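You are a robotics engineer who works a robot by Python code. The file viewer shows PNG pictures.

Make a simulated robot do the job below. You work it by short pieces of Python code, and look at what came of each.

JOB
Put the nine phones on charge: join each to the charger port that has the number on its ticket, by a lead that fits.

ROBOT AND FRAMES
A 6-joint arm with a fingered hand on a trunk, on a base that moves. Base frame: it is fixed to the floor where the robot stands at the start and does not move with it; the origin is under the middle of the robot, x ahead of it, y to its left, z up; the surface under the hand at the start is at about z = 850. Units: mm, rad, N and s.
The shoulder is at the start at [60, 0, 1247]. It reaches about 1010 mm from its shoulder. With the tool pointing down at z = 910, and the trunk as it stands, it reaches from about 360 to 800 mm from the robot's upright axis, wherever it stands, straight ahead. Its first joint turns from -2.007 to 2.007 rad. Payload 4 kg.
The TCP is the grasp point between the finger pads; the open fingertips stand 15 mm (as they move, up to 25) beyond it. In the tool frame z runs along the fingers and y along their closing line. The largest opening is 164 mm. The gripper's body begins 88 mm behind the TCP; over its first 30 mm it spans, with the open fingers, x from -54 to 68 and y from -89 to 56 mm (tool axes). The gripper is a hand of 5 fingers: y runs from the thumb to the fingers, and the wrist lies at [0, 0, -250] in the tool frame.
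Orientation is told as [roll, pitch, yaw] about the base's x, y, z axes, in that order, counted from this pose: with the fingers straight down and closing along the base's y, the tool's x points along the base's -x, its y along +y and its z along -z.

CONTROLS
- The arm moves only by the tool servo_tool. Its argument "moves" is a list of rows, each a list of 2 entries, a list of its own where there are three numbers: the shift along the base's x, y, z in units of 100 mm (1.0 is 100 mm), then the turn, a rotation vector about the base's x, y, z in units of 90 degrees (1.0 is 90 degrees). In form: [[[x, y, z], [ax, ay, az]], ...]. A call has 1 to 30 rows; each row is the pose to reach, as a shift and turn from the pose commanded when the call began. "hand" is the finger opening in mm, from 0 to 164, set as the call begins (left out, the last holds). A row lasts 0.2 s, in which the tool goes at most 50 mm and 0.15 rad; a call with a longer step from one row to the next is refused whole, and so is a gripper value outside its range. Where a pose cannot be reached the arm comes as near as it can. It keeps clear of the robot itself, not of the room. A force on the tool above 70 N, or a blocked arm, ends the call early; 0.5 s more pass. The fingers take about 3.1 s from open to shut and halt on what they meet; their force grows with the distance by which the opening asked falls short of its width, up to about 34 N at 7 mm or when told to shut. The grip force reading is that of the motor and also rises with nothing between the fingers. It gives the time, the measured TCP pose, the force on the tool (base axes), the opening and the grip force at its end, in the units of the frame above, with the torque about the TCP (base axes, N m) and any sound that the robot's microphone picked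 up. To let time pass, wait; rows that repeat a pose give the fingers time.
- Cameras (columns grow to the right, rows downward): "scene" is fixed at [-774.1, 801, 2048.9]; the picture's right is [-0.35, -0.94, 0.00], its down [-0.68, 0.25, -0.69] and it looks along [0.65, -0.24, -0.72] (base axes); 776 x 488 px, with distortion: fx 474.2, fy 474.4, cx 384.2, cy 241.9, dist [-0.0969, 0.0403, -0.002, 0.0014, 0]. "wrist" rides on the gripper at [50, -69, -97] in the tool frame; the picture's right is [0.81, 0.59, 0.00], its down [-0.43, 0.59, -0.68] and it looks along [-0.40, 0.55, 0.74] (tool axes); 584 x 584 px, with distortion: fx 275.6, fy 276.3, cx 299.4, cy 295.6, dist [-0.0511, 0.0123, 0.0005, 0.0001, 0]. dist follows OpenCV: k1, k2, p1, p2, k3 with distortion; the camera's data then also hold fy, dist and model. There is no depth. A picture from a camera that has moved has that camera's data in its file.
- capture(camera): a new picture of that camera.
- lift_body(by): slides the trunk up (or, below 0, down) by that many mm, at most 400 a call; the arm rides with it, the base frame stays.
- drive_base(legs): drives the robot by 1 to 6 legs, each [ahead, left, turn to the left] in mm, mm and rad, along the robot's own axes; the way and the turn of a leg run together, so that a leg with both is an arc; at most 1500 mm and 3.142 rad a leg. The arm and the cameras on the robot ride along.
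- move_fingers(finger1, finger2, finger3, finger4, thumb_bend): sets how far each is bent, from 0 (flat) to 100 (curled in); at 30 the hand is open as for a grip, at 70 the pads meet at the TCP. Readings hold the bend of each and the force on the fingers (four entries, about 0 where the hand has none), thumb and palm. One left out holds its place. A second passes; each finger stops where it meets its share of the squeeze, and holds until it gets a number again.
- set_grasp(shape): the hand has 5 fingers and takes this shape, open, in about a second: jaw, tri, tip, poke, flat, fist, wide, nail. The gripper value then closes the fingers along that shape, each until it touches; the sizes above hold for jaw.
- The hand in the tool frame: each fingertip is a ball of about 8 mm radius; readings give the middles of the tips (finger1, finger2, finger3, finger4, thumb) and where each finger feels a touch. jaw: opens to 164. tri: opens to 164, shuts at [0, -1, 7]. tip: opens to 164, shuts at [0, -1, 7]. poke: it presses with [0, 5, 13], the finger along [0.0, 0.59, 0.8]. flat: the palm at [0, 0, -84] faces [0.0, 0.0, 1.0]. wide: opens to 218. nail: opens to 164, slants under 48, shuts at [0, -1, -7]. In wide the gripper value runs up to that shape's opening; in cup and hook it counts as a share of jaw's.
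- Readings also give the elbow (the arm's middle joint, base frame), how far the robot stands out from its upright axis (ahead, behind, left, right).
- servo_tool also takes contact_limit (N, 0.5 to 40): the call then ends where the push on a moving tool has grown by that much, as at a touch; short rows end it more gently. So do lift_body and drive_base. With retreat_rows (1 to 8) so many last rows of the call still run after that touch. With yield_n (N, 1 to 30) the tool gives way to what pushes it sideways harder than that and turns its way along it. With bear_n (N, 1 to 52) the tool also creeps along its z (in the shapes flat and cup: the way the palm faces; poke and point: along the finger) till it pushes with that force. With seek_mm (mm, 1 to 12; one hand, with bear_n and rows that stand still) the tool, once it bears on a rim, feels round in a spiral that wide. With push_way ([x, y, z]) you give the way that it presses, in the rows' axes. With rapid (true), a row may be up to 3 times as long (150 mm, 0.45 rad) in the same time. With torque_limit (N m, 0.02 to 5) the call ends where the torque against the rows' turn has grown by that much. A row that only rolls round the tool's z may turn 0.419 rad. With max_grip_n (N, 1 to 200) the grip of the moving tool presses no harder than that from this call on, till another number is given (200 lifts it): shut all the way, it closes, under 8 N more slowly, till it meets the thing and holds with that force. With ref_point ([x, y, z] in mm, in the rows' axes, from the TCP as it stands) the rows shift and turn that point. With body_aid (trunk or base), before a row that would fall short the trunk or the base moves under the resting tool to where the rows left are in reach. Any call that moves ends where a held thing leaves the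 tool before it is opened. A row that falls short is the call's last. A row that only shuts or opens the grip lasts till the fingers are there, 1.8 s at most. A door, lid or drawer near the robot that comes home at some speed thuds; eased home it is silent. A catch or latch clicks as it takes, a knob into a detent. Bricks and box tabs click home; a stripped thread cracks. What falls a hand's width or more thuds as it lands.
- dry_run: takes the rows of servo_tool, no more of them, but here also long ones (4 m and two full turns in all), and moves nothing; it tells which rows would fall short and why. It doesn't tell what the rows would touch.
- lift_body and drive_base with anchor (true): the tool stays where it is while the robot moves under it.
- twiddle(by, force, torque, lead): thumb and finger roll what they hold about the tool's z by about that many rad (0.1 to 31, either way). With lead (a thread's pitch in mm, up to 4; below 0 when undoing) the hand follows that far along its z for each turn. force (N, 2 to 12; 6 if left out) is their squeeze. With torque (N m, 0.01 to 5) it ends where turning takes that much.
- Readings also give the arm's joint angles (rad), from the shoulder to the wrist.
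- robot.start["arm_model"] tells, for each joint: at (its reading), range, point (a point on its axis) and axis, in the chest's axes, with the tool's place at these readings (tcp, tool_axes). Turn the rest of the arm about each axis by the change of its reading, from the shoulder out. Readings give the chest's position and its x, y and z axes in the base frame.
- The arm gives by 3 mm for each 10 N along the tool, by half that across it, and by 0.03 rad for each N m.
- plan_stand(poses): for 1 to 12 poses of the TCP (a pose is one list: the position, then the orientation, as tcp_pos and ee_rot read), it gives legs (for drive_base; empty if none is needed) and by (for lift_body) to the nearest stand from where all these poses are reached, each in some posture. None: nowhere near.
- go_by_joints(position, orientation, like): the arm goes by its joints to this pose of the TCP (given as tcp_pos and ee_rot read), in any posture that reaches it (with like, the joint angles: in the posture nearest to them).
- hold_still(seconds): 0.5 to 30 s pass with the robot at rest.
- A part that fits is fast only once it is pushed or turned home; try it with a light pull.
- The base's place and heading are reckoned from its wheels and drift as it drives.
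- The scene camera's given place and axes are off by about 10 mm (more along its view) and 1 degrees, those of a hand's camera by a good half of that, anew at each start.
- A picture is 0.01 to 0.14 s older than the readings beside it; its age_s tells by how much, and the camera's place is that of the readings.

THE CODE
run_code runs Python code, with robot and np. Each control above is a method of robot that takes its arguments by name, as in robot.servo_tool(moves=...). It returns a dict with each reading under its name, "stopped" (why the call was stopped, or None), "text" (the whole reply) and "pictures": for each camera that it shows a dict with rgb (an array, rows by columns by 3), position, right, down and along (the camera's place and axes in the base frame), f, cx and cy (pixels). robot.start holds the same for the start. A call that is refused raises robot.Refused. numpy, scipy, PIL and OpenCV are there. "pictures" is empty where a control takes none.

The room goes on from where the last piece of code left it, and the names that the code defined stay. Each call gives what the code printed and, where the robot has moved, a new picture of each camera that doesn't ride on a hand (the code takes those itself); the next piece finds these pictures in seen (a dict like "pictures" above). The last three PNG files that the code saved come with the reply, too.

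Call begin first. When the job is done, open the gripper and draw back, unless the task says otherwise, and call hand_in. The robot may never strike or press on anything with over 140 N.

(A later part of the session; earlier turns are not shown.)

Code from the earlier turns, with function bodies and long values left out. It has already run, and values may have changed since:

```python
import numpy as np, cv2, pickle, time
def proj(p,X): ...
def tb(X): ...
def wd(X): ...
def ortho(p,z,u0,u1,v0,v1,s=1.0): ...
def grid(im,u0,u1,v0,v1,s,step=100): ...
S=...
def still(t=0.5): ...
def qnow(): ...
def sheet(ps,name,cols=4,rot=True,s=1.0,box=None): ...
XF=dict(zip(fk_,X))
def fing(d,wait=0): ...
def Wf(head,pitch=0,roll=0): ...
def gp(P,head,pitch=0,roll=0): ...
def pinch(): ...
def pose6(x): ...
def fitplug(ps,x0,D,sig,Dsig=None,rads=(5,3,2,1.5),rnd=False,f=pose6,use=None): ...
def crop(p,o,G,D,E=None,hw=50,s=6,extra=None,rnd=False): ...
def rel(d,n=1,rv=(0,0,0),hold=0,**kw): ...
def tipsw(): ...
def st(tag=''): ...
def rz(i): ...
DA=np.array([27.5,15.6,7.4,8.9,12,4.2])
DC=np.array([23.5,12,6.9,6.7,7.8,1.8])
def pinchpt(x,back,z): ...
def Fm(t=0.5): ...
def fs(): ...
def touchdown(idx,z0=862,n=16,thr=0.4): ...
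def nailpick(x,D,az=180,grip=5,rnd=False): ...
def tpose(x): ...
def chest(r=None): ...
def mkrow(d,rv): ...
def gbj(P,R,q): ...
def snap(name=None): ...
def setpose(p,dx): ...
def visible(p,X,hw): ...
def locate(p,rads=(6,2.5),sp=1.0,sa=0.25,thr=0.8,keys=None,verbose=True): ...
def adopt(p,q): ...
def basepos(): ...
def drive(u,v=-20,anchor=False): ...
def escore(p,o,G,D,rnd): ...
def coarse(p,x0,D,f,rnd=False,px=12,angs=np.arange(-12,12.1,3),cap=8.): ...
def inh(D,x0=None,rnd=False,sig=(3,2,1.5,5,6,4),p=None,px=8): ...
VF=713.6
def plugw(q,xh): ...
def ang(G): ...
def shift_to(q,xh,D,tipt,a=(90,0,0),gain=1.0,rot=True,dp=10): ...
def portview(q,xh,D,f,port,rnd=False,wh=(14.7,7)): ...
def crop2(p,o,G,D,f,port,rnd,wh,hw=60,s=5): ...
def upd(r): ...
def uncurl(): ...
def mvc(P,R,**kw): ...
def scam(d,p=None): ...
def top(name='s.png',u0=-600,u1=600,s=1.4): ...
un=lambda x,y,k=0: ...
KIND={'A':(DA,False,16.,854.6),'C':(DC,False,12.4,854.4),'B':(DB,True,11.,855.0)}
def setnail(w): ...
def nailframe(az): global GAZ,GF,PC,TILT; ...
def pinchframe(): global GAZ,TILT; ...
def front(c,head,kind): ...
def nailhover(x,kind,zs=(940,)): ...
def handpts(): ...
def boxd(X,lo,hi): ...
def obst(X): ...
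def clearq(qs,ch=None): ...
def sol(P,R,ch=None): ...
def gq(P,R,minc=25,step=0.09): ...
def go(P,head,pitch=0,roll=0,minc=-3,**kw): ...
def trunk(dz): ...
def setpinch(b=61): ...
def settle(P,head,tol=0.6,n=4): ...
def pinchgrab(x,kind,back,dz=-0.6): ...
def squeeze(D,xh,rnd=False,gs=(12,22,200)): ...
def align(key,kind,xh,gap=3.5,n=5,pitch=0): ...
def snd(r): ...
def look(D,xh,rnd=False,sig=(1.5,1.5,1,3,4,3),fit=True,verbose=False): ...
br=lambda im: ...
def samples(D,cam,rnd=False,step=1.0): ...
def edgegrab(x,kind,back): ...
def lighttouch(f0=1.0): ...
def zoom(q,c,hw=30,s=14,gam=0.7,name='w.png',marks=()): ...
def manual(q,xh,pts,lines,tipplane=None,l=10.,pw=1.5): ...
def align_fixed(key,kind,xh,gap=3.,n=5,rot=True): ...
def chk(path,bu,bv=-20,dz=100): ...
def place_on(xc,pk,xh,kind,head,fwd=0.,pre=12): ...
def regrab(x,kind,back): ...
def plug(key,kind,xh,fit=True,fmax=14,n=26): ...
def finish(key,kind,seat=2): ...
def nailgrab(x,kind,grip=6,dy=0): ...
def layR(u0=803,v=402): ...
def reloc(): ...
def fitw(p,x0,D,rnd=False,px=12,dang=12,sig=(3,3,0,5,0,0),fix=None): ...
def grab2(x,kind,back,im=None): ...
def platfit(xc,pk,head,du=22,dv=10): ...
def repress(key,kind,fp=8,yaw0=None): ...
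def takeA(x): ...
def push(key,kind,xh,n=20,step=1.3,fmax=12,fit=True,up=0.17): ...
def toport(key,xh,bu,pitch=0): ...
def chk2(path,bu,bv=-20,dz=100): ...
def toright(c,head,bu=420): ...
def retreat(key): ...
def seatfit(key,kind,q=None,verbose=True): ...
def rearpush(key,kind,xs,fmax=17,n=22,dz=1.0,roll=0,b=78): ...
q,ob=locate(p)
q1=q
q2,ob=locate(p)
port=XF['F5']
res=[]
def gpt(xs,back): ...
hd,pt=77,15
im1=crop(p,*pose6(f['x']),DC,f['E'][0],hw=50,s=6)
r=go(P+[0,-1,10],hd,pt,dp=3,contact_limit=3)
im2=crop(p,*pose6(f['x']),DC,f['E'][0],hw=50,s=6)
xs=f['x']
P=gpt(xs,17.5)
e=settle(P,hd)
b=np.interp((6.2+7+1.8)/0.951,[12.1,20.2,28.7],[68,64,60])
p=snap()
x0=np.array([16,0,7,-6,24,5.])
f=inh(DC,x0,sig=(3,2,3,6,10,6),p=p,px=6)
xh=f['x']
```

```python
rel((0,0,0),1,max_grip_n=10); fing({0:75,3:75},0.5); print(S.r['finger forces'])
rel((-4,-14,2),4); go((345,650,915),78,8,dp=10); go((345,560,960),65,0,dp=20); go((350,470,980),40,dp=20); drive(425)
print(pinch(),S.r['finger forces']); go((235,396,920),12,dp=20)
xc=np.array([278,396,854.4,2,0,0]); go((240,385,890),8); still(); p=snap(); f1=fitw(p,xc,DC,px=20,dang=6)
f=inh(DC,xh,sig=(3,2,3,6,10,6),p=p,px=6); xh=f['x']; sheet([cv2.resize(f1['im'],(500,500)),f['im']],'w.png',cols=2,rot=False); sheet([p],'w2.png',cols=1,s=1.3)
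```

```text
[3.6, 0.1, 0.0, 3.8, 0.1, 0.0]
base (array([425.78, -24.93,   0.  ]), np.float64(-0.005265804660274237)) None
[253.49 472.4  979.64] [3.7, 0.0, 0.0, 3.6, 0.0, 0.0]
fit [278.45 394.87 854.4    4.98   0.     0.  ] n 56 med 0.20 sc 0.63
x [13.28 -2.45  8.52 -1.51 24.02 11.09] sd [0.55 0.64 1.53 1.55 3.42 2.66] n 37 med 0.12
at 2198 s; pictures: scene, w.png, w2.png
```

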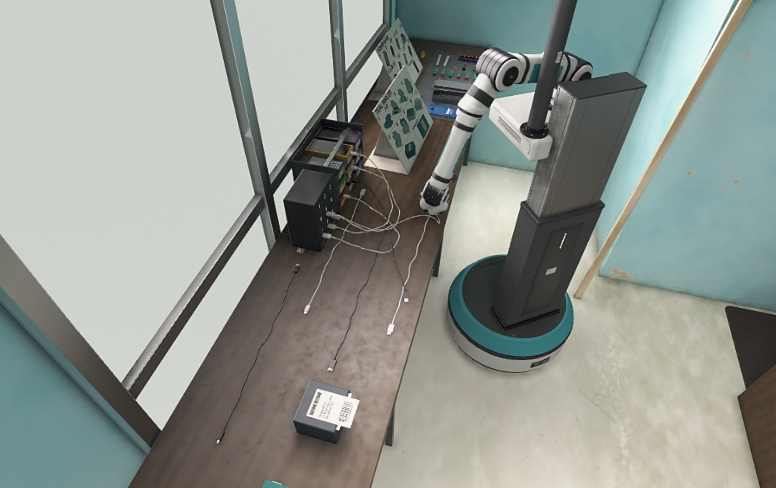

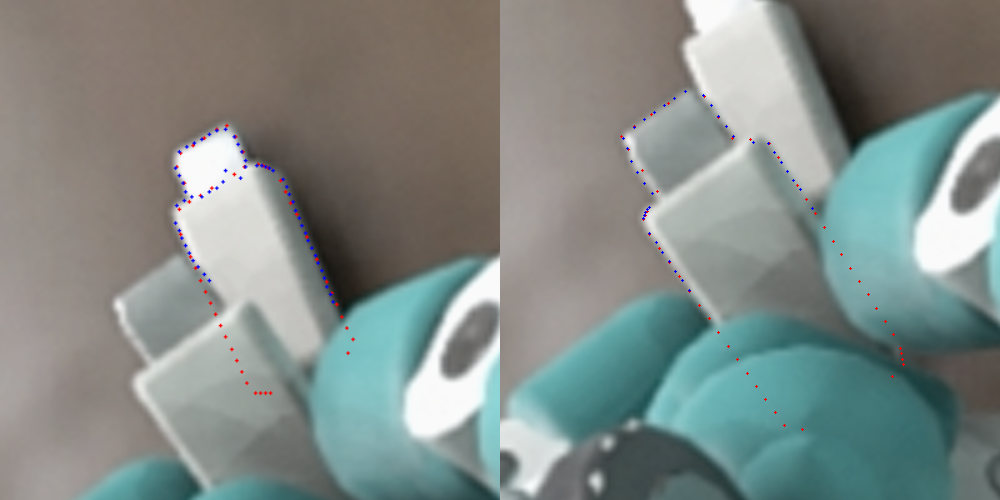

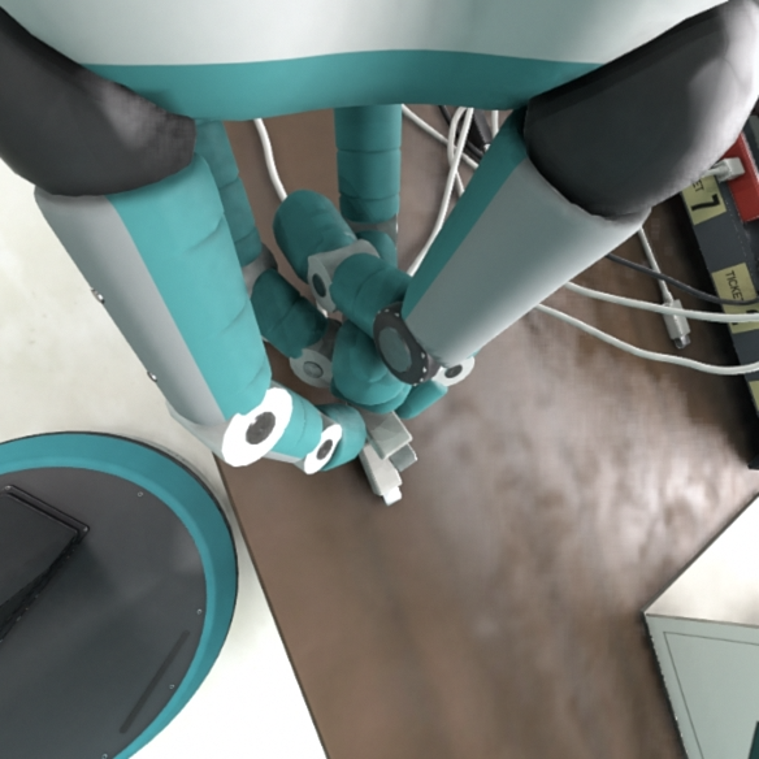

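```python
xc=f1['x']; hd=xc[3]+1
P=pinchpt(xc,11,872); P[:2]+=np.array([-np.sin(np.radians(hd)),np.cos(np.radians(hd))])*1.2
go(P+[0,0,6],hd,dp=8); settle(P+[0,0,1],hd,0.6,3)
rel((0,0,0),1,max_grip_n=6); fing({0:74,3:74},0.5); print(S.r['finger forces'])
for k in range(14):
    rel((0,0,-1.0),1,hold=1); F=Fm(); z=pinch()[2]; print(round(z,1),F,S.r['finger forces'])
    if z<861.0 or F[2]>2.2: break
f=inh(DC,[15,-1,2,0,5,2],sig=(3,2,3,6,12,6),px=7); ims=[f['im']]
rel((0,0,9),4,hold=1); still(); f=inh(DC,f['x'],sig=(3,2,3,6,12,6),px=5); ims.append(f['im']); xh=f['x']; print(S.r['finger forces'],S.r.get('touch'))
sheet(ims,'w.png',cols=2,rot=False)
```

```text
[0.6, 0.0, 0.0, 0.7, 0.1, 0.0]
872.4 [0.02 0.21 0.25] [0.7, 0.1, 0.1, 0.6, 0.1, 0.1]
870.1 [0.03 0.1  0.57] [0.8, 0.1, 0.0, 0.7, 0.0, 0.1]
869.1 [ 0.04 -0.09 -0.07] [0.7, 0.0, 0.0, 0.7, 0.0, 0.0]
869.2 [ 0.28 -0.33 -0.03] [0.7, 0.0, 0.0, 0.7, 0.1, 0.0]
867.0 [0.25 0.4  0.14] [0.7, 0.0, 0.1, 0.7, 0.0, 0.0]
867.7 [-0.1  -0.15 -0.01] [0.7, 0.0, 0.1, 0.7, 0.0, 0.0]
865.8 [-0.03  0.05  0.03] [0.6, 0.0, 0.0, 0.7, 0.0, 0.0]
865.4 [ 0.22 -0.35  0.07] [0.7, 0.1, 0.1, 0.6, 0.1, 0.0]
864.1 [ 0.06 -0.09 -0.04] [0.8, 0.1, 0.0, 0.7, 0.0, 0.0]
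864.4 [0.06 0.03 0.02] [0.7, 0.0, 0.0, 0.6, 0.0, 0.0]
862.1 [0.14 0.06 0.62] [0.8, 0.0, 0.1, 0.8, 0.1, 0.0]
861.8 [ 0.18 -0.28  1.82] [1.1, 0.1, 0.1, 0.9, 0.0, 0.0]
861.0 [0.   0.   0.51] [0.4, 0.1, 0.0, 1.4, 0.0, 0.0]
x [16.18 -2.2   3.95  7.04  6.61  0.24] sd [0.43 0.46 1.13 0.84 1.87 2.75] n 44 med 0.18
x [16.2  -3.15  3.38  6.56  6.11  0.37] sd [0.43 0.47 1.14 0.84 1.9  2.72] n 46 med 0.22
[0.2, 0.0, 0.0, 0.1, 0.0, 0.0] None
at 2222 s; pictures: scene, w.png
```

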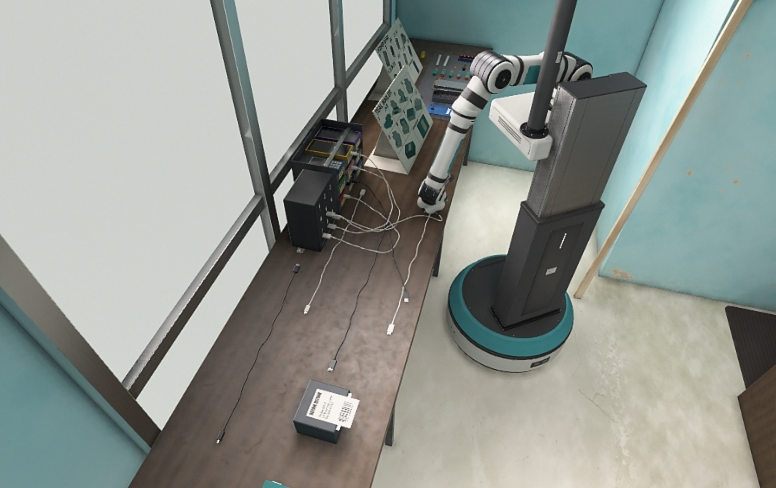

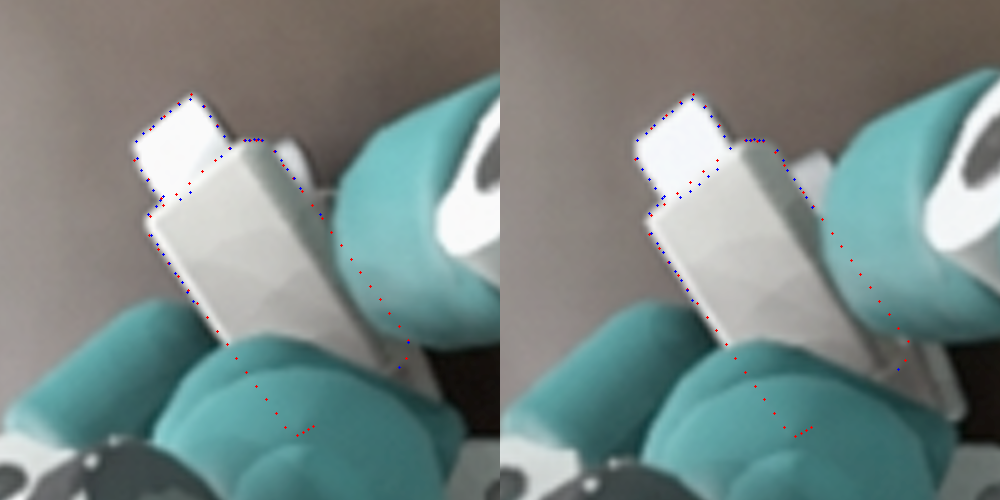

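```python
for g in (8,12,22,200):
    rel((0,0,0),1,max_grip_n=g); fing({0:76,3:76},1); print(g,S.r['finger forces'],S.r.get('touch'),S.r['bend'])
    if min(S.r['finger forces'][0],S.r['finger forces'][3])<0.3 and g>10: break
f=inh(DC,[13,-1,1,0,3,0],sig=(3,2,3,6,10,6),px=8); xh=f['x']; sheet([f['im']],'w.png',cols=1,rot=False); print(rz(0),rz(3))
```

```text
8 [2.5, 0.0, 0.0, 3.1, 0.1, 0.0] [[9.1, -4.3, 5.6], None, None, [-4.3, -3.9, 5.9], None] [66.0, 80.0, 89.0, 69.0, 100.0]
12 [3.9, 0.0, 0.0, 4.2, 0.0, 0.0] [[7.9, -4.1, 7.1], None, None, [-3.8, -1.2, 7.3], None] [66.0, 80.0, 89.0, 69.0, 100.0]
22 [6.0, 0.0, 0.0, 6.0, 0.0, 0.1] [[8.8, -3.1, 7.3], None, None, [-3.1, -1.5, 6.9], None] [66.0, 81.0, 90.0, 70.0, 100.0]
200 [8.5, 0.0, 0.0, 8.3, 0.1, 0.1] [[8.0, -2.3, 6.2], None, None, [-5.3, -1.4, 5.8], None] [68.0, 82.0, 90.0, 70.0, 100.0]
x [11.82 -0.25  0.72  9.01  7.37 -0.17] sd [0.46 0.61 1.43 1.14 1.96 3.76] n 40 med 0.18
[13.35  0.97  6.3 ] [ 9.55 -3.94  5.4 ]
at 2235 s; pictures: scene, w.png
```

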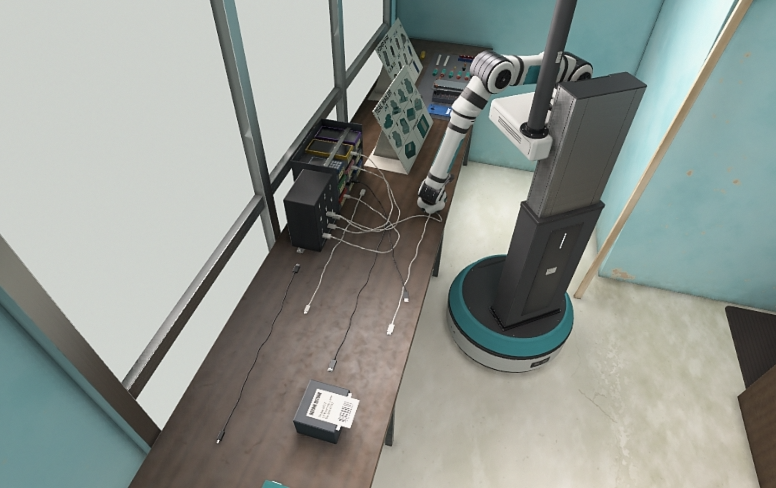

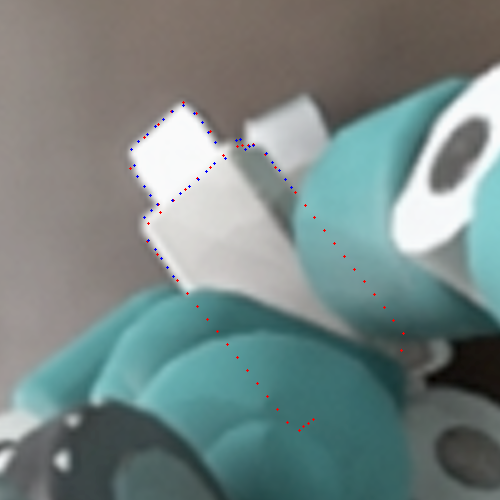

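```python
go((262,400,980),15); go((230,470,990),55); drive(525)
go((335,540,985),85,minc=20); go((338,610,960),83,minc=20); reloc(); go((345,655,925),83,minc=15,dp=15); reloc()
r=go((356,676,904),83,minc=8,dp=4,contact_limit=3); print(r['stopped'])
reloc(); f=inh(DC,xh,sig=(3,2,1.5,5,8,4)); xh=f['x']; sheet([f['im']],'w.png',cols=1,rot=False)
if abs(xh[4])<4.5 or xh[4]<0:
    q,xh,im=align('F5','C',xh); print(clearq([qnow()])); sheet([im],'w2.png',cols=1,rot=False)
```

```text
base (array([527.67, -13.72,   0.  ]), np.float64(0.0017341953397257692)) None
loc ['D7', 'D8', 'D9', 'T3', 'T9', 'F4', 'T2', 'T5'] d [-1.39 -0.31 -0.23] [-0.16 -0.03  0.13] res 1.4
frame corr [  7.9  -10.07   0.  ] 4.58
loc ['D9', 'T3', 'T9', 'T4', 'T7', 'T2', 'T5'] d [-0.05  0.74 -0.24] [-0.24 -0.12 -0.06] res 0.6
frame corr [ 7.19 -8.99  0.  ] 4.53
None
loc ['T9', 'T4', 'T7', 'T2', 'T5'] d [ 0.14 -0.93  0.09] [-0.23 -0.01  0.  ] res 0.2
frame corr [ 7.37 -9.94  0.  ] 4.53
x [12.66 -0.06 -0.13  9.83  1.11  0.84] sd [0.37 0.46 1.1  1.22 2.4  2.68] n 40 med 0.18
loc ['T9', 'T4', 'T7', 'T2', 'T5'] d [ 0.06 -0.02  0.09] [-0.15 -0.02  0.  ] res 0.5
tip [357.12 694.72 903.62] ang [93. -0.  1.] xh [12.7  0.  -0.3  9.8  0.3  1. ] nf 5 n 41 F [-0.2 -0.2  0.2] ff 8.4 8.5 0.1
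tip [360.94 702.12 902.91] ang [89.  2. -0.] xh [12.8 -0.1 -0.2  8.7  1.8  0.7] nf 5 n 42 F [-0.1 -0.1 -0.2] ff 8.4 8.5 0.1
tip [361.48 709.92 902.03] ang [90. -1. -0.] xh [12.6 -0.2 -0.3  9.  -1.2  0.6] nf 4 n 39 F [-0.3  0.2  0.1] ff 8.3 8.5 0.1
tip [361.03 710.08 902.79] ang [90. -3. -1.] xh [12.5 -0.2 -0.4  8.9 -2.7  0.3] nf 4 n 38 F [-0.2  0.1 -0.1] ff 8.4 8.5 0.0
{'rack': 16.0, 'sign': 27.0, 'printer': 854.0, 'table': 42.0, 'window': 203.0}
at 2252 s; pictures: scene, w.png, w2.png
```

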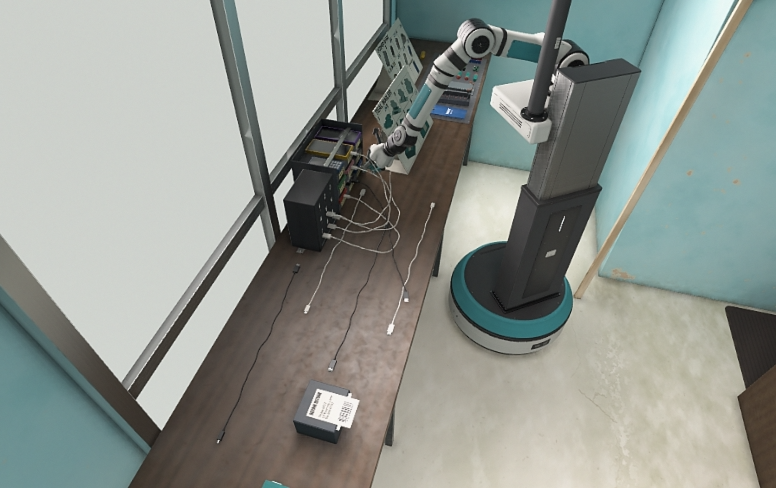

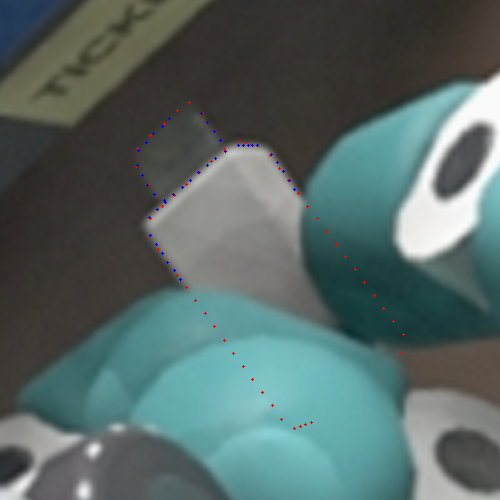

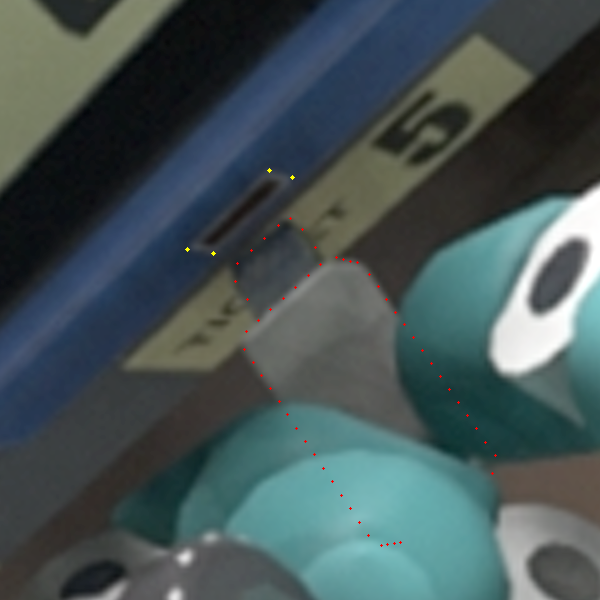

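```python
xh,outs=push('F5','C',xh,n=18,fmax=9.4); print(S.snap); sheet(outs[-3:],'w2.png',cols=3,rot=False)
```

```text
tip [361.49 711.66 902.93] ang [88. -2. -0.] xh [12.6 -0.3 -0.2  7.8 -1.4  0.7] nf 4 n 37 F [ 0.4 -0.1  0.2] ff 8.4 8.5 0.1
tip [360.66 712.77 904.12] ang [89. -1. -1.] xh [12.5 -0.2 -0.1  8.6 -1.2 -0.2] nf 4 n 28 F [-0.1 -0.3 -0.1] ff 8.4 8.4 0.1
tip [360.88 713.39 902.96] ang [88. -2. -0.] xh [12.2 -0.9 -0.3  7.1 -2.1  0.6] nf 4 n 31 F [ 0.5 -1.1 -0.4] ff 8.9 8.5 0.0
tip [360.97 713.49 902.99] ang [89. -2.  0.] xh [12.1 -0.6 -0.4  7.9 -1.7  0.9] nf 4 n 30 F [-0.2 -1.4 -0.1] ff 8.6 8.6 0.1
tip [361.07 714.09 902.94] ang [89. -2. -0.] xh [11.4 -0.6 -0.5  8.  -2.1  0.7] nf 4 n 27 F [-0.5 -2.4 -0. ] ff 8.8 8.7 0.1
tip [361.   714.61 902.79] ang [89. -2.  0.] xh [10.9 -0.3 -0.7  8.5 -1.5  0.9] nf 4 n 21 F [-0.4 -3.2  0. ] ff 8.8 9.0 0.0
tip [360.88 714.88 902.5 ] ang [90. -1.  0.] xh [10.4 -0.3 -0.7  8.9 -0.9  1.1] nf 4 n 21 F [-0.5 -4.4 -0.2] ff 8.8 8.9 0.1
tip [361.13 714.92 902.71] ang [89. -1.  0.] xh [ 9.7 -0.6 -0.6  7.9 -1.1  1.3] nf 4 n 21 F [-0.8 -4.9 -0.1] ff 9.1 9.0 0.1
tip [360.71 715.25 903.4 ] ang [90.  1.  1.] xh [ 9.1 -0.7 -0.7  9.1  1.2  1.3] nf 3 n 21 F [-0.6 -6.1  0.2] ff 9.1 9.1 0.1
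tip [360.96 715.89 903.04] ang [88.  3.  1.] xh [ 8.5 -0.4 -1.4  7.   3.   1.7] nf 3 n 21 F [-1.  -7.1 -0.4] ff 9.1 9.3 0.2
tip [361.1  716.74 903.26] ang [86.  4.  1.] xh [ 8.1 -1.1 -1.5  5.   4.4  1.8] nf 3 n 22 F [-1.1 -7.8 -0.3] ff 9.6 9.1 0.1
tip [361.33 716.84 903.39] ang [86.  5.  1.] xh [ 7.8 -1.1 -1.5  5.1  5.3  1.7] nf 2 n 9 F [-0.7 -8.6 -0.1] ff 9.7 9.2 0.1
tip [361.15 717.1  903.73] ang [87.  6.  0.] xh [ 7.1 -0.9 -1.6  6.3  6.3  1.4] nf 2 n 15 F [-0.8 -9.3 -0.3] ff 9.8 9.6 0.1
tip [361.26 717.67 904.15] ang [88.  7.  1.] xh [ 6.2 -1.2 -1.8  7.3  7.8  1.8] nf 2 n 11 F [ -0.8 -10.2  -0.2] ff 10.0 9.9 0.1
False
at 2269 s; pictures: scene, w2.png
```

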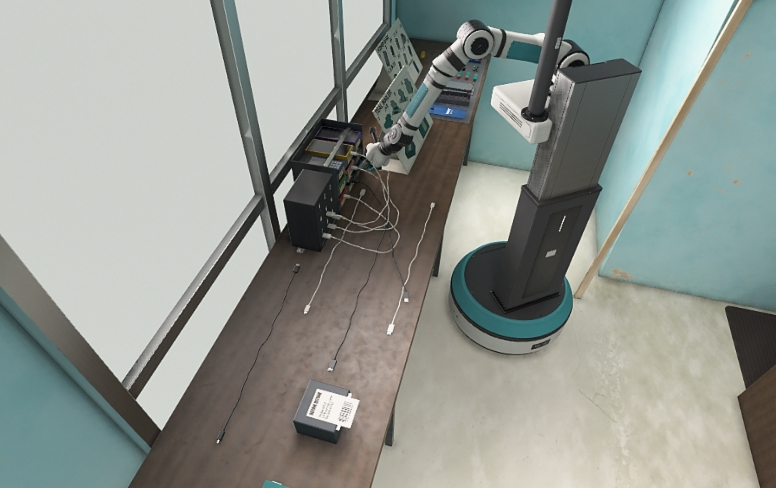

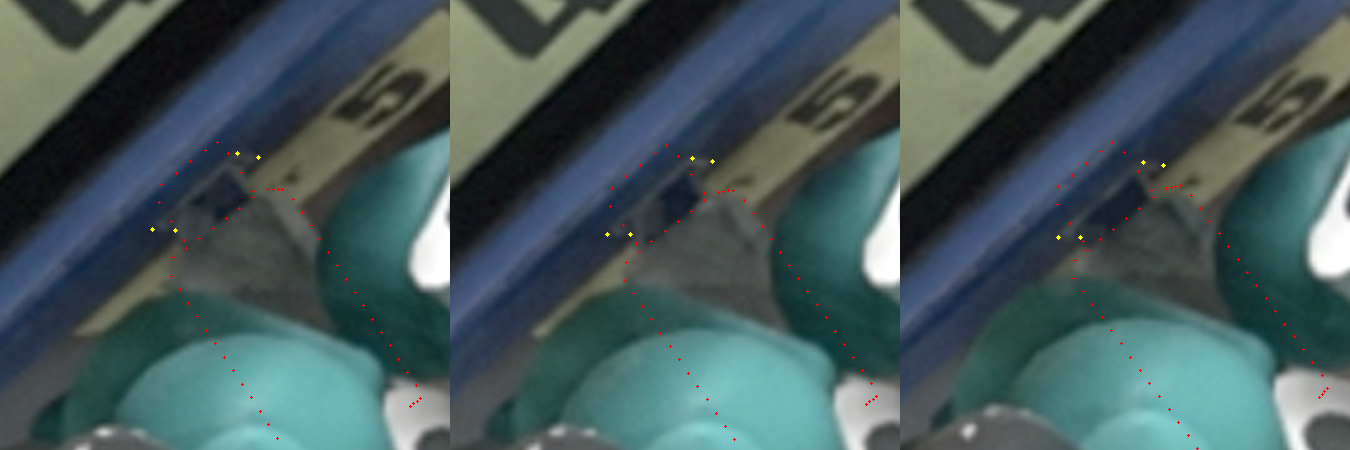

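```python
def wiggle(r=1.8,adv=1.0,turns=2,n=8):
    rows=[]; N=turns*n
    for k in range(1,N+1):
        a=2*np.pi*k/n; rr=r*min(1,k/3,(N-k)/2)
        rows.append(mkrow(wd([rr*np.cos(a),adv*k/N,rr*np.sin(a)+0.15*adv*k/N]),np.zeros(3)))
    rows.append(rows[-1]); upd(robot.servo_tool(moves=rows)); F=Fm(); print('wiggle',F,S.r['finger forces'],S.snap); return F
for k in range(3):
    F=wiggle()
    if S.snap: break
q,xh2,tip,G,f=look(DC,xh,fit=False); zoom(q,proj(q,wd(XF['F5']))[0],hw=40,s=9)
```

```text
wiggle [-0.91 -8.61 -0.27] [10.3, 0.0, 0.0, 10.1, 0.1, 0.0] False
   SOUND ['heard: snap']
wiggle [-0.65 -8.39 -0.4 ] [10.4, 0.0, 0.1, 10.0, 0.0, 0.0] True
tip [361.03 720.65 904.12] ang [88.  8.  1.] xh [ 6.2 -1.2 -1.8  7.3  7.8  1.8] nf 2 n None F [-0.6 -8.4 -0.4] ff 10.5 10.1 0.0
at 2278 s; pictures: scene, w.png
```

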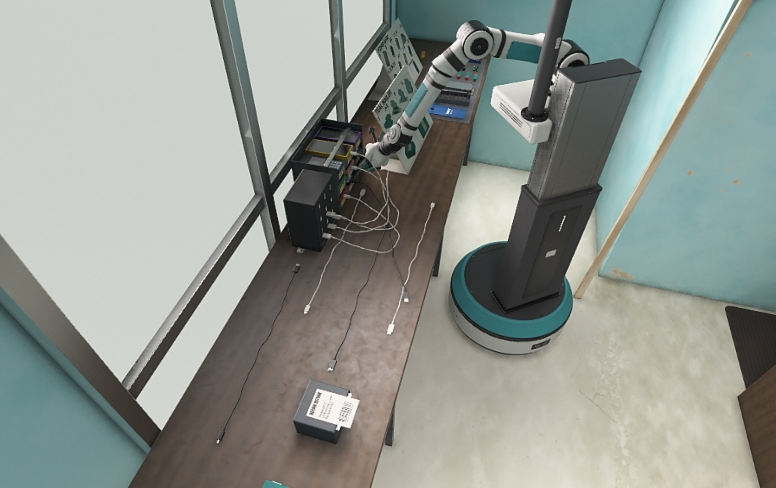

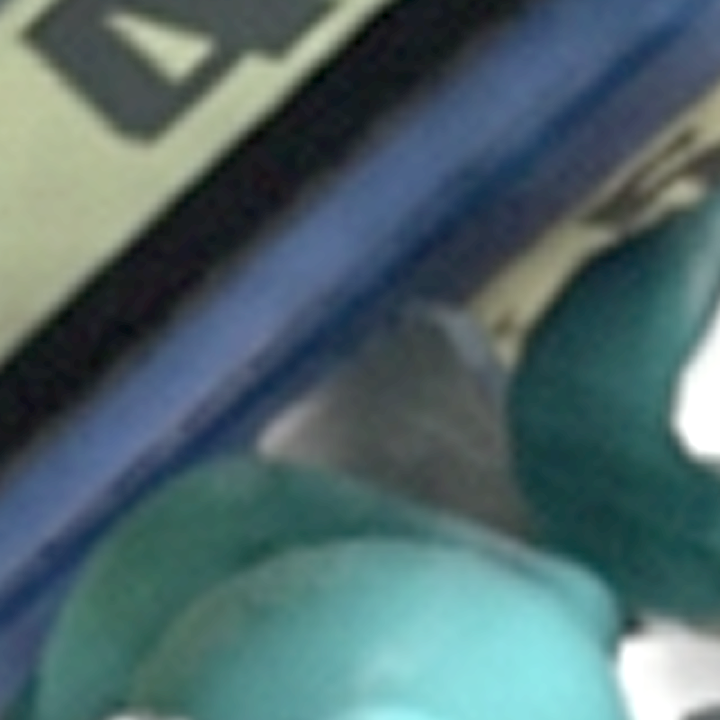

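```python
sheet([finish('F5','C',seat=1)],'w2.png',cols=1,rot=False)
go((345,660,925),88,minc=10); q,f=seatfit('F5','C'); zoom(q,proj(q,wd(XF['F5']))[0],hw=45,s=9)
```

```text
seat [-1.   -8.47 -0.04] [10.4, 0.0, 0.0, 10.2, 0.1, 0.0]
pull [ 0.28  1.64 -1.85] [8.7, 0.0, 0.0, 8.6, 0.0, 0.0]
before release [-0.07 -0.89 -0.9 ]
still touching [0.0, 0.1, 0.0, 3.4, 0.0, 0.0] [None, None, None, [-27.1, -14.9, 9.4], None]
F5 seated [360.87 713.81 903.1   87.34  -1.86  -0.34] n 37 med 0.09 | all [(np.float64(713.8), 37, 0.09), (np.float64(713.8), 36, 0.08), (np.float64(709.9), 21, 0.18), (np.float64(708.6), 18, 0.14)]
F5 seated [360.95 713.53 903.12  87.55  -2.28  -0.77] n 47 med 0.11 | all [(np.float64(713.7), 46, 0.13), (np.float64(713.5), 47, 0.11), (np.float64(713.4), 46, 0.12), (np.float64(709.5), 43, 0.17)]
at 2299 s; pictures: scene, w2.png, w.png
```

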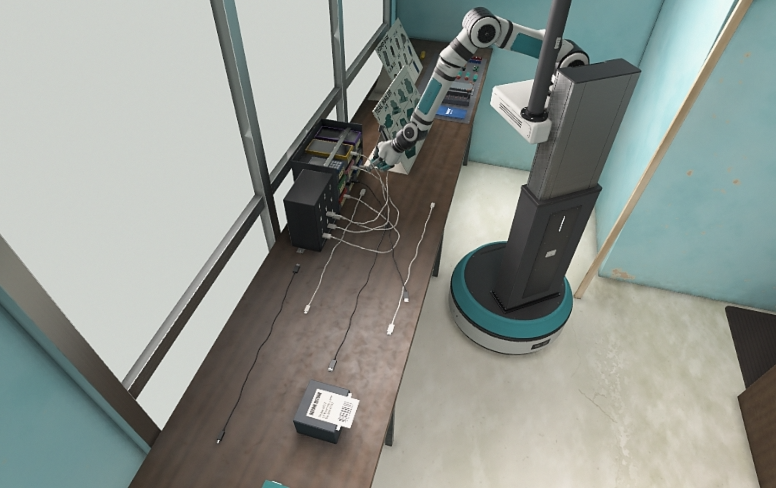

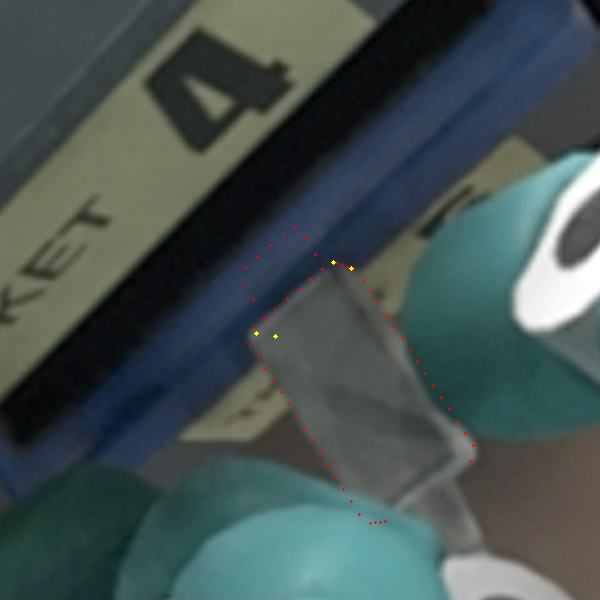

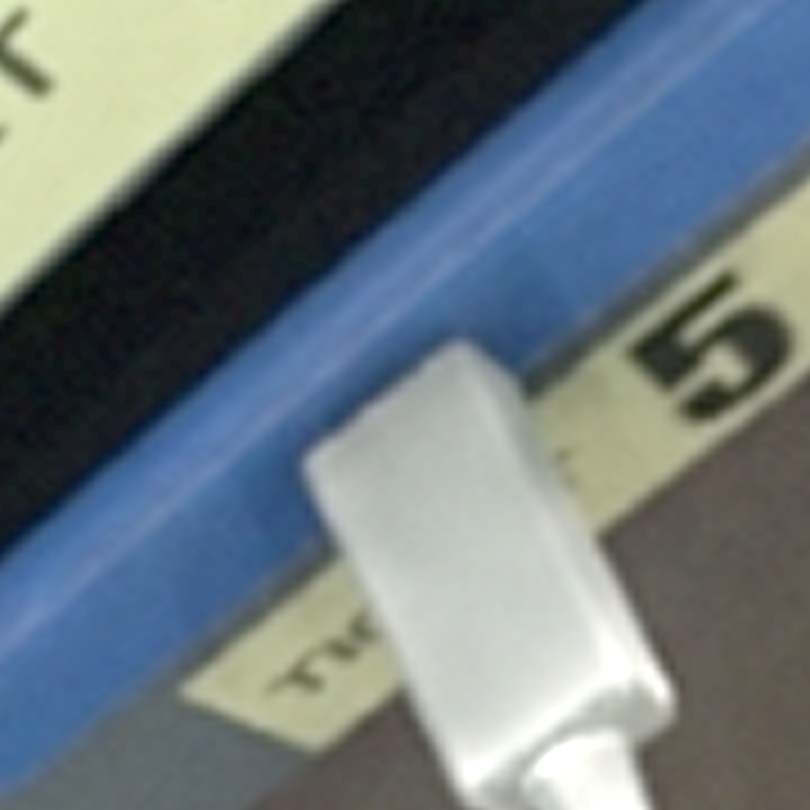

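```python
def plug(key,kind,xh,fit=True,f0=9.3,n=24):
    xh,outs=push(key,kind,xh,n=n,fmax=f0,fit=fit); F=Fm()
    if not S.snap and F[1]<-7.5 and (not fit or S.log[-1][0][1]>VF+1.5):
        for k in range(6):
            F=wiggle(adv=float(np.clip((10.3+F[1])*0.9+0.4,0.3,2.0)))
            if S.snap or max(S.r['finger forces'][i] for i in (1,2,4))>1.5: break
    print('SNAP',S.snap)
    if S.snap: sheet([finish(key,kind,seat=1)],'w2.png',cols=1,rot=False); top()
    else: still(); q,ob=locate(snap(),verbose=False); zoom(q,proj(q,wd(XF[key]))[0],hw=40,s=9)
    return xh
go((335,610,985),88,minc=15); go((320,520,1050),85); go((220,470,1120),85)
setnail(16.); nailframe(180)
gq(*gp((140,520,1100),165)); drive(-200); trunk(60); print(pinch(),qnow())
x=front((-477,526),180,'A'); go((-455,530,1000),165); go((-455,530,940),165); still(); f=fitw(snap(),x,DA,px=16,dang=6); x=f['x']
p=S.last; im=ortho(p,851,-700,-300,400,700,2.5); grid(im,-700,-300,400,700,2.5).save('s.png'); sheet([p],'w2.png',cols=1,s=1.3); sheet([br(f['im'])],'w.png',cols=1,rot=False); print(tipsw())
```

```text
at [ 253.85  479.44 1097.6 ] err [-34.56 -17.59  24.68] [-0.21  0.19 -0.13] q [-1.78  0.55  0.    2.09 -1.52  0.55 -0.83] F [-0.58 -0.05  0.5 ]
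base (array([-207.63,  -24.88,    0.  ]), np.float64(-0.013935303962239062)) None
[-587.45  514.81 1101.2 ] [-1.66  0.83  1.26  0.    1.04 -2.16]
fit [-487.06  531.17  854.6   175.61    0.      0.  ] n 39 med 0.31 sc 0.23
[[-336.13  534.63  942.3 ]
 [-447.2   508.79  939.26]
 [-472.07  515.66  939.67]
 [-554.69  592.15  943.  ]
 [-449.71  548.49  940.65]]
at 2329 s; pictures: scene, s.png, w2.png, w.png
```

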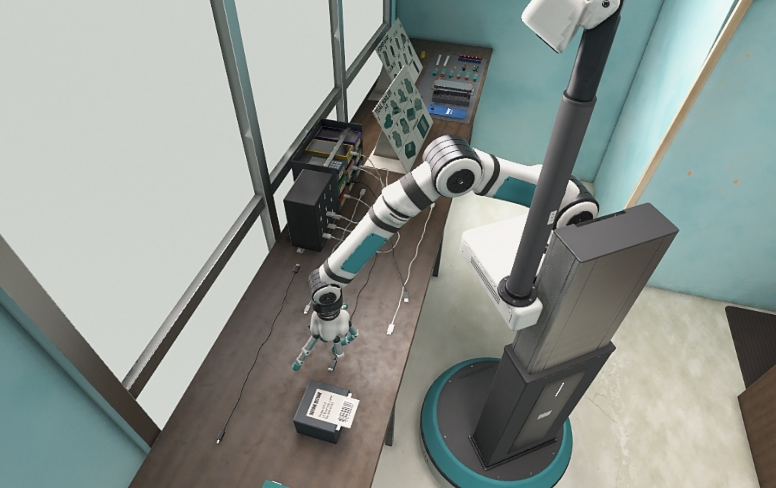

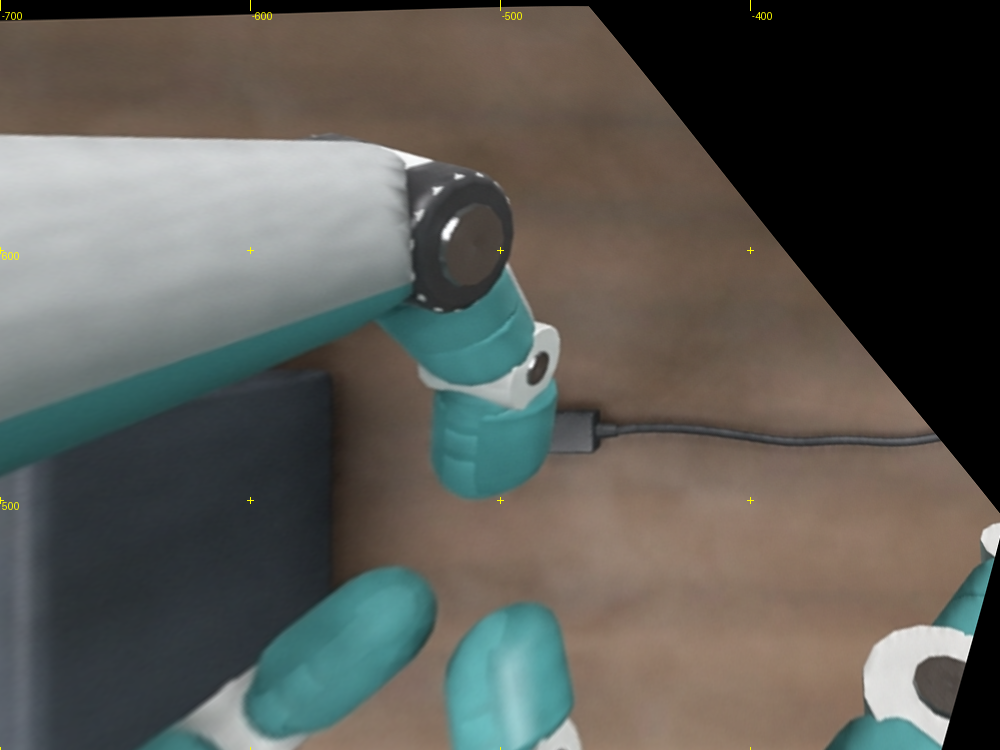

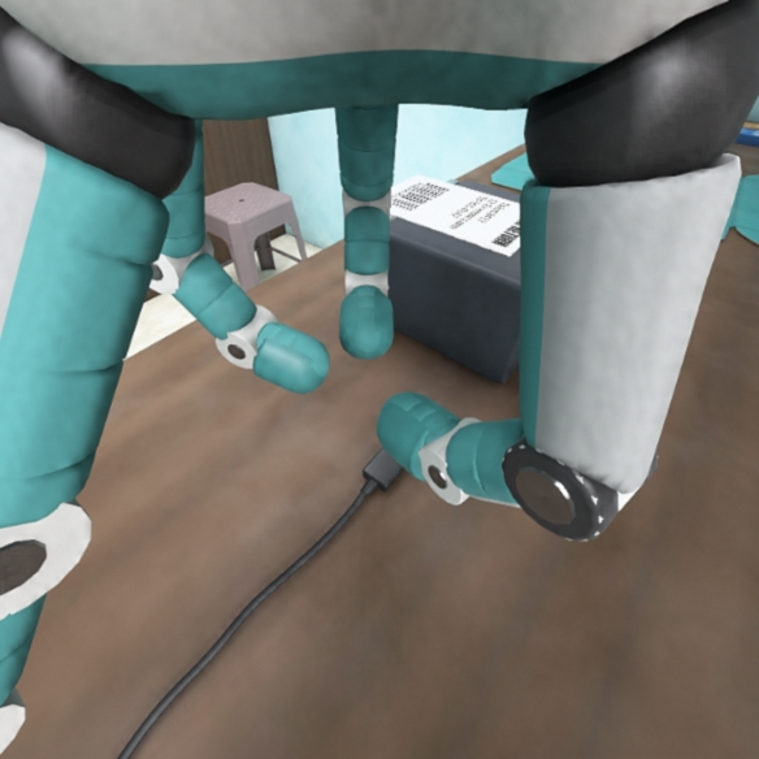

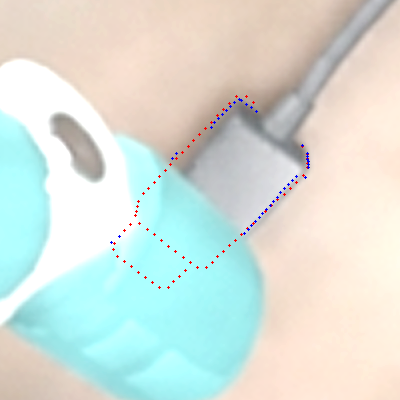

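```python
x=np.array([-488.5,527,854.6,180,0,0]); go(pinchpt(x,14,905),166,dp=10); still(); f=fitw(snap(),x,DA,px=6,dang=3); x=f['x']; im0=br(f['im'])
assert abs(x[3]-180)<4 and f['n']>30
xh,ims=nailgrab(x,'A',grip=7,dy=-14)
sheet([im0]+[cv2.resize(br(i),(400,400)) for i in ims],'w.png',cols=3,rot=False)
```

```text
fit [-488.72  529.07  854.6   179.41    0.      0.  ] n 44 med 0.05 sc 0.26
fit [-487.59  527.98  854.6   182.31    0.      0.  ] n 48 med 0.12 sc 0.23
f1,f4 [[-355.0, 539.0, 868.0], [-576.0, 585.0, 868.0]]
down [-472.63  529.25  857.79] [0.0, 0.3, 0.2, 0.0, 0.0, 0.1]
grip 16.0 [2.9, 3.5, 3.0, 3.2, 6.7, 0.1]
up 15.9 [0.1, 3.8, 2.9, 0.0, 6.7, 0.0] None
x [14.31  0.53 -2.89  6.57 -4.34  1.37] sd [0.4  0.42 0.55 0.85 0.86 1.7 ] n 42 med 0.13
at 2340 s; pictures: scene, w.png
```

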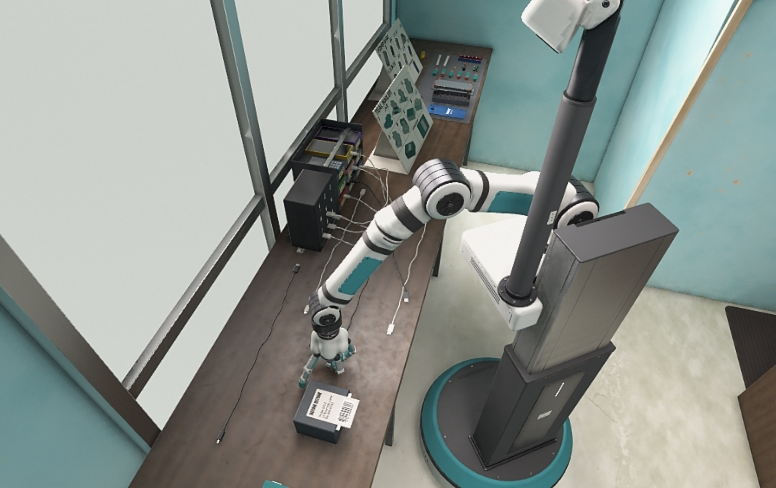

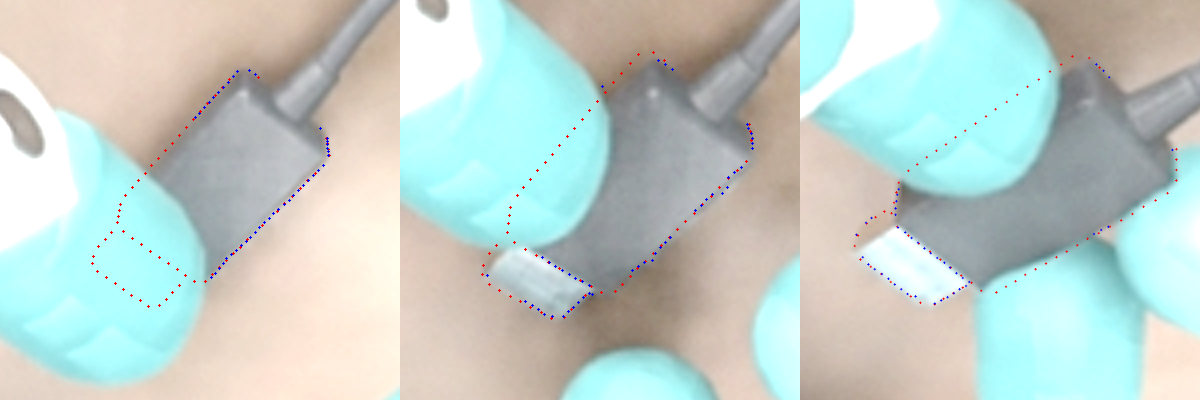

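```python
def setdown(P,head,kind):
    w=KIND[kind][2]
    go((P[0],P[1],868),head,dp=15); rel((0,0,-13),13,contact_limit=2); print('set',pinch(),S.r['finger forces'])
    if pinch()[2]>859.5: rel((0,0,-(pinch()[2]-856)),5,contact_limit=2); print('set',pinch())
    rel((0,0,0),1,hold=4,hand=w+11); rel((0,0,40),3)
go((-466,560,900),164,dp=15); go((-458,622,895),160,dp=15); setdown((-458,622),160,'A')
still(); x=front((-458,622),166,'A'); f=fitw(snap(),x,DA,px=8,dang=9); x=f['x']
rel((20,0,90),3); setnail(16.); nailframe(0); print(qnow())
gq(*gp((-440,620,1000),x[3])); f=nailhover(x,'A',zs=()); x=f['x']; sheet([br(f['im'])],'w.png',cols=1,rot=False); print(tipsw())
```

```text
set [-458.84  622.01  863.49] [0.1, 3.8, 2.8, 0.0, 6.7, 0.1]
set [-458.85  621.72  861.89]
fit [-472.77  628.18  854.6   158.54    0.      0.  ] n 37 med 0.06 sc 0.18
[-1.38  1.04  1.2   0.01  0.9  -2.37]
fit [-473.47  627.78  854.6   160.25    0.      0.  ] n 67 med 0.11 sc 0.53
[[-574.8   632.28  904.74]
 [-460.83  646.84  900.86]
 [-437.57  636.34  899.81]
 [-364.96  549.17  903.61]
 [-464.5   605.28  899.66]]
at 2366 s; pictures: scene, w.png
```

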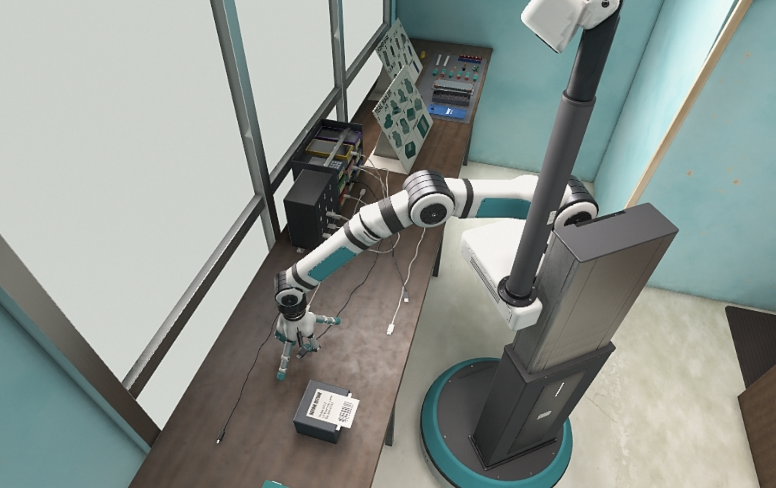

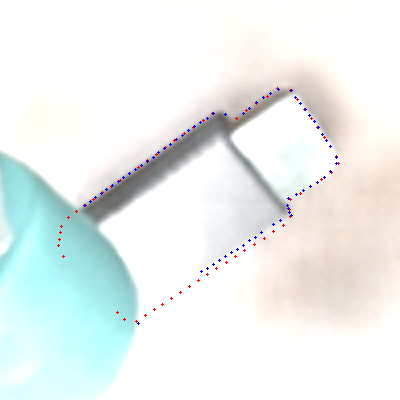

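```python
xh,ims=nailgrab(x,'A',grip=8)
go((-460,600,950),170,dp=15)
for P in [(-470,560,1050),(-480,545,1130),(-480,540,1190)]:
    go(P,180,dp=12); still(); print(pinch(),Fm(),S.r['finger forces'])
top()
```

```text
fit [-474.33  628.02  854.6   159.95    0.      0.  ] n 63 med 0.12 sc 0.53
f1,f4 [[-580.0, 628.0, 870.0], [-368.0, 551.0, 869.0]]
down [-462.98  623.91  857.3 ] [0.0, 0.0, 0.1, 0.0, 0.7, 0.0]
grip 17.2 [2.1, 3.1, 3.1, 3.6, 6.3, 0.0]
up 16.4 [0.0, 3.5, 3.3, 0.0, 6.8, 0.1] None
x [11.66 -0.67 -2.66  0.99  0.96 -1.01] sd [0.21 0.41 0.64 0.7  1.01 1.92] n 36 med 0.17
[-469.21  561.23 1050.59] [ 0.33 -0.09 -0.14] [0.0, 3.5, 3.1, 0.1, 6.9, 0.0]
[-482.83  544.28 1129.51] [ 0.3  -0.03 -0.26] [0.0, 3.5, 3.2, 0.1, 6.9, 0.0]
[-478.56  538.98 1191.31] [-0.25  0.28 -0.14] [0.1, 3.5, 3.1, 0.1, 6.7, 0.1]
at 2385 s; pictures: scene, w.png, s.png
```

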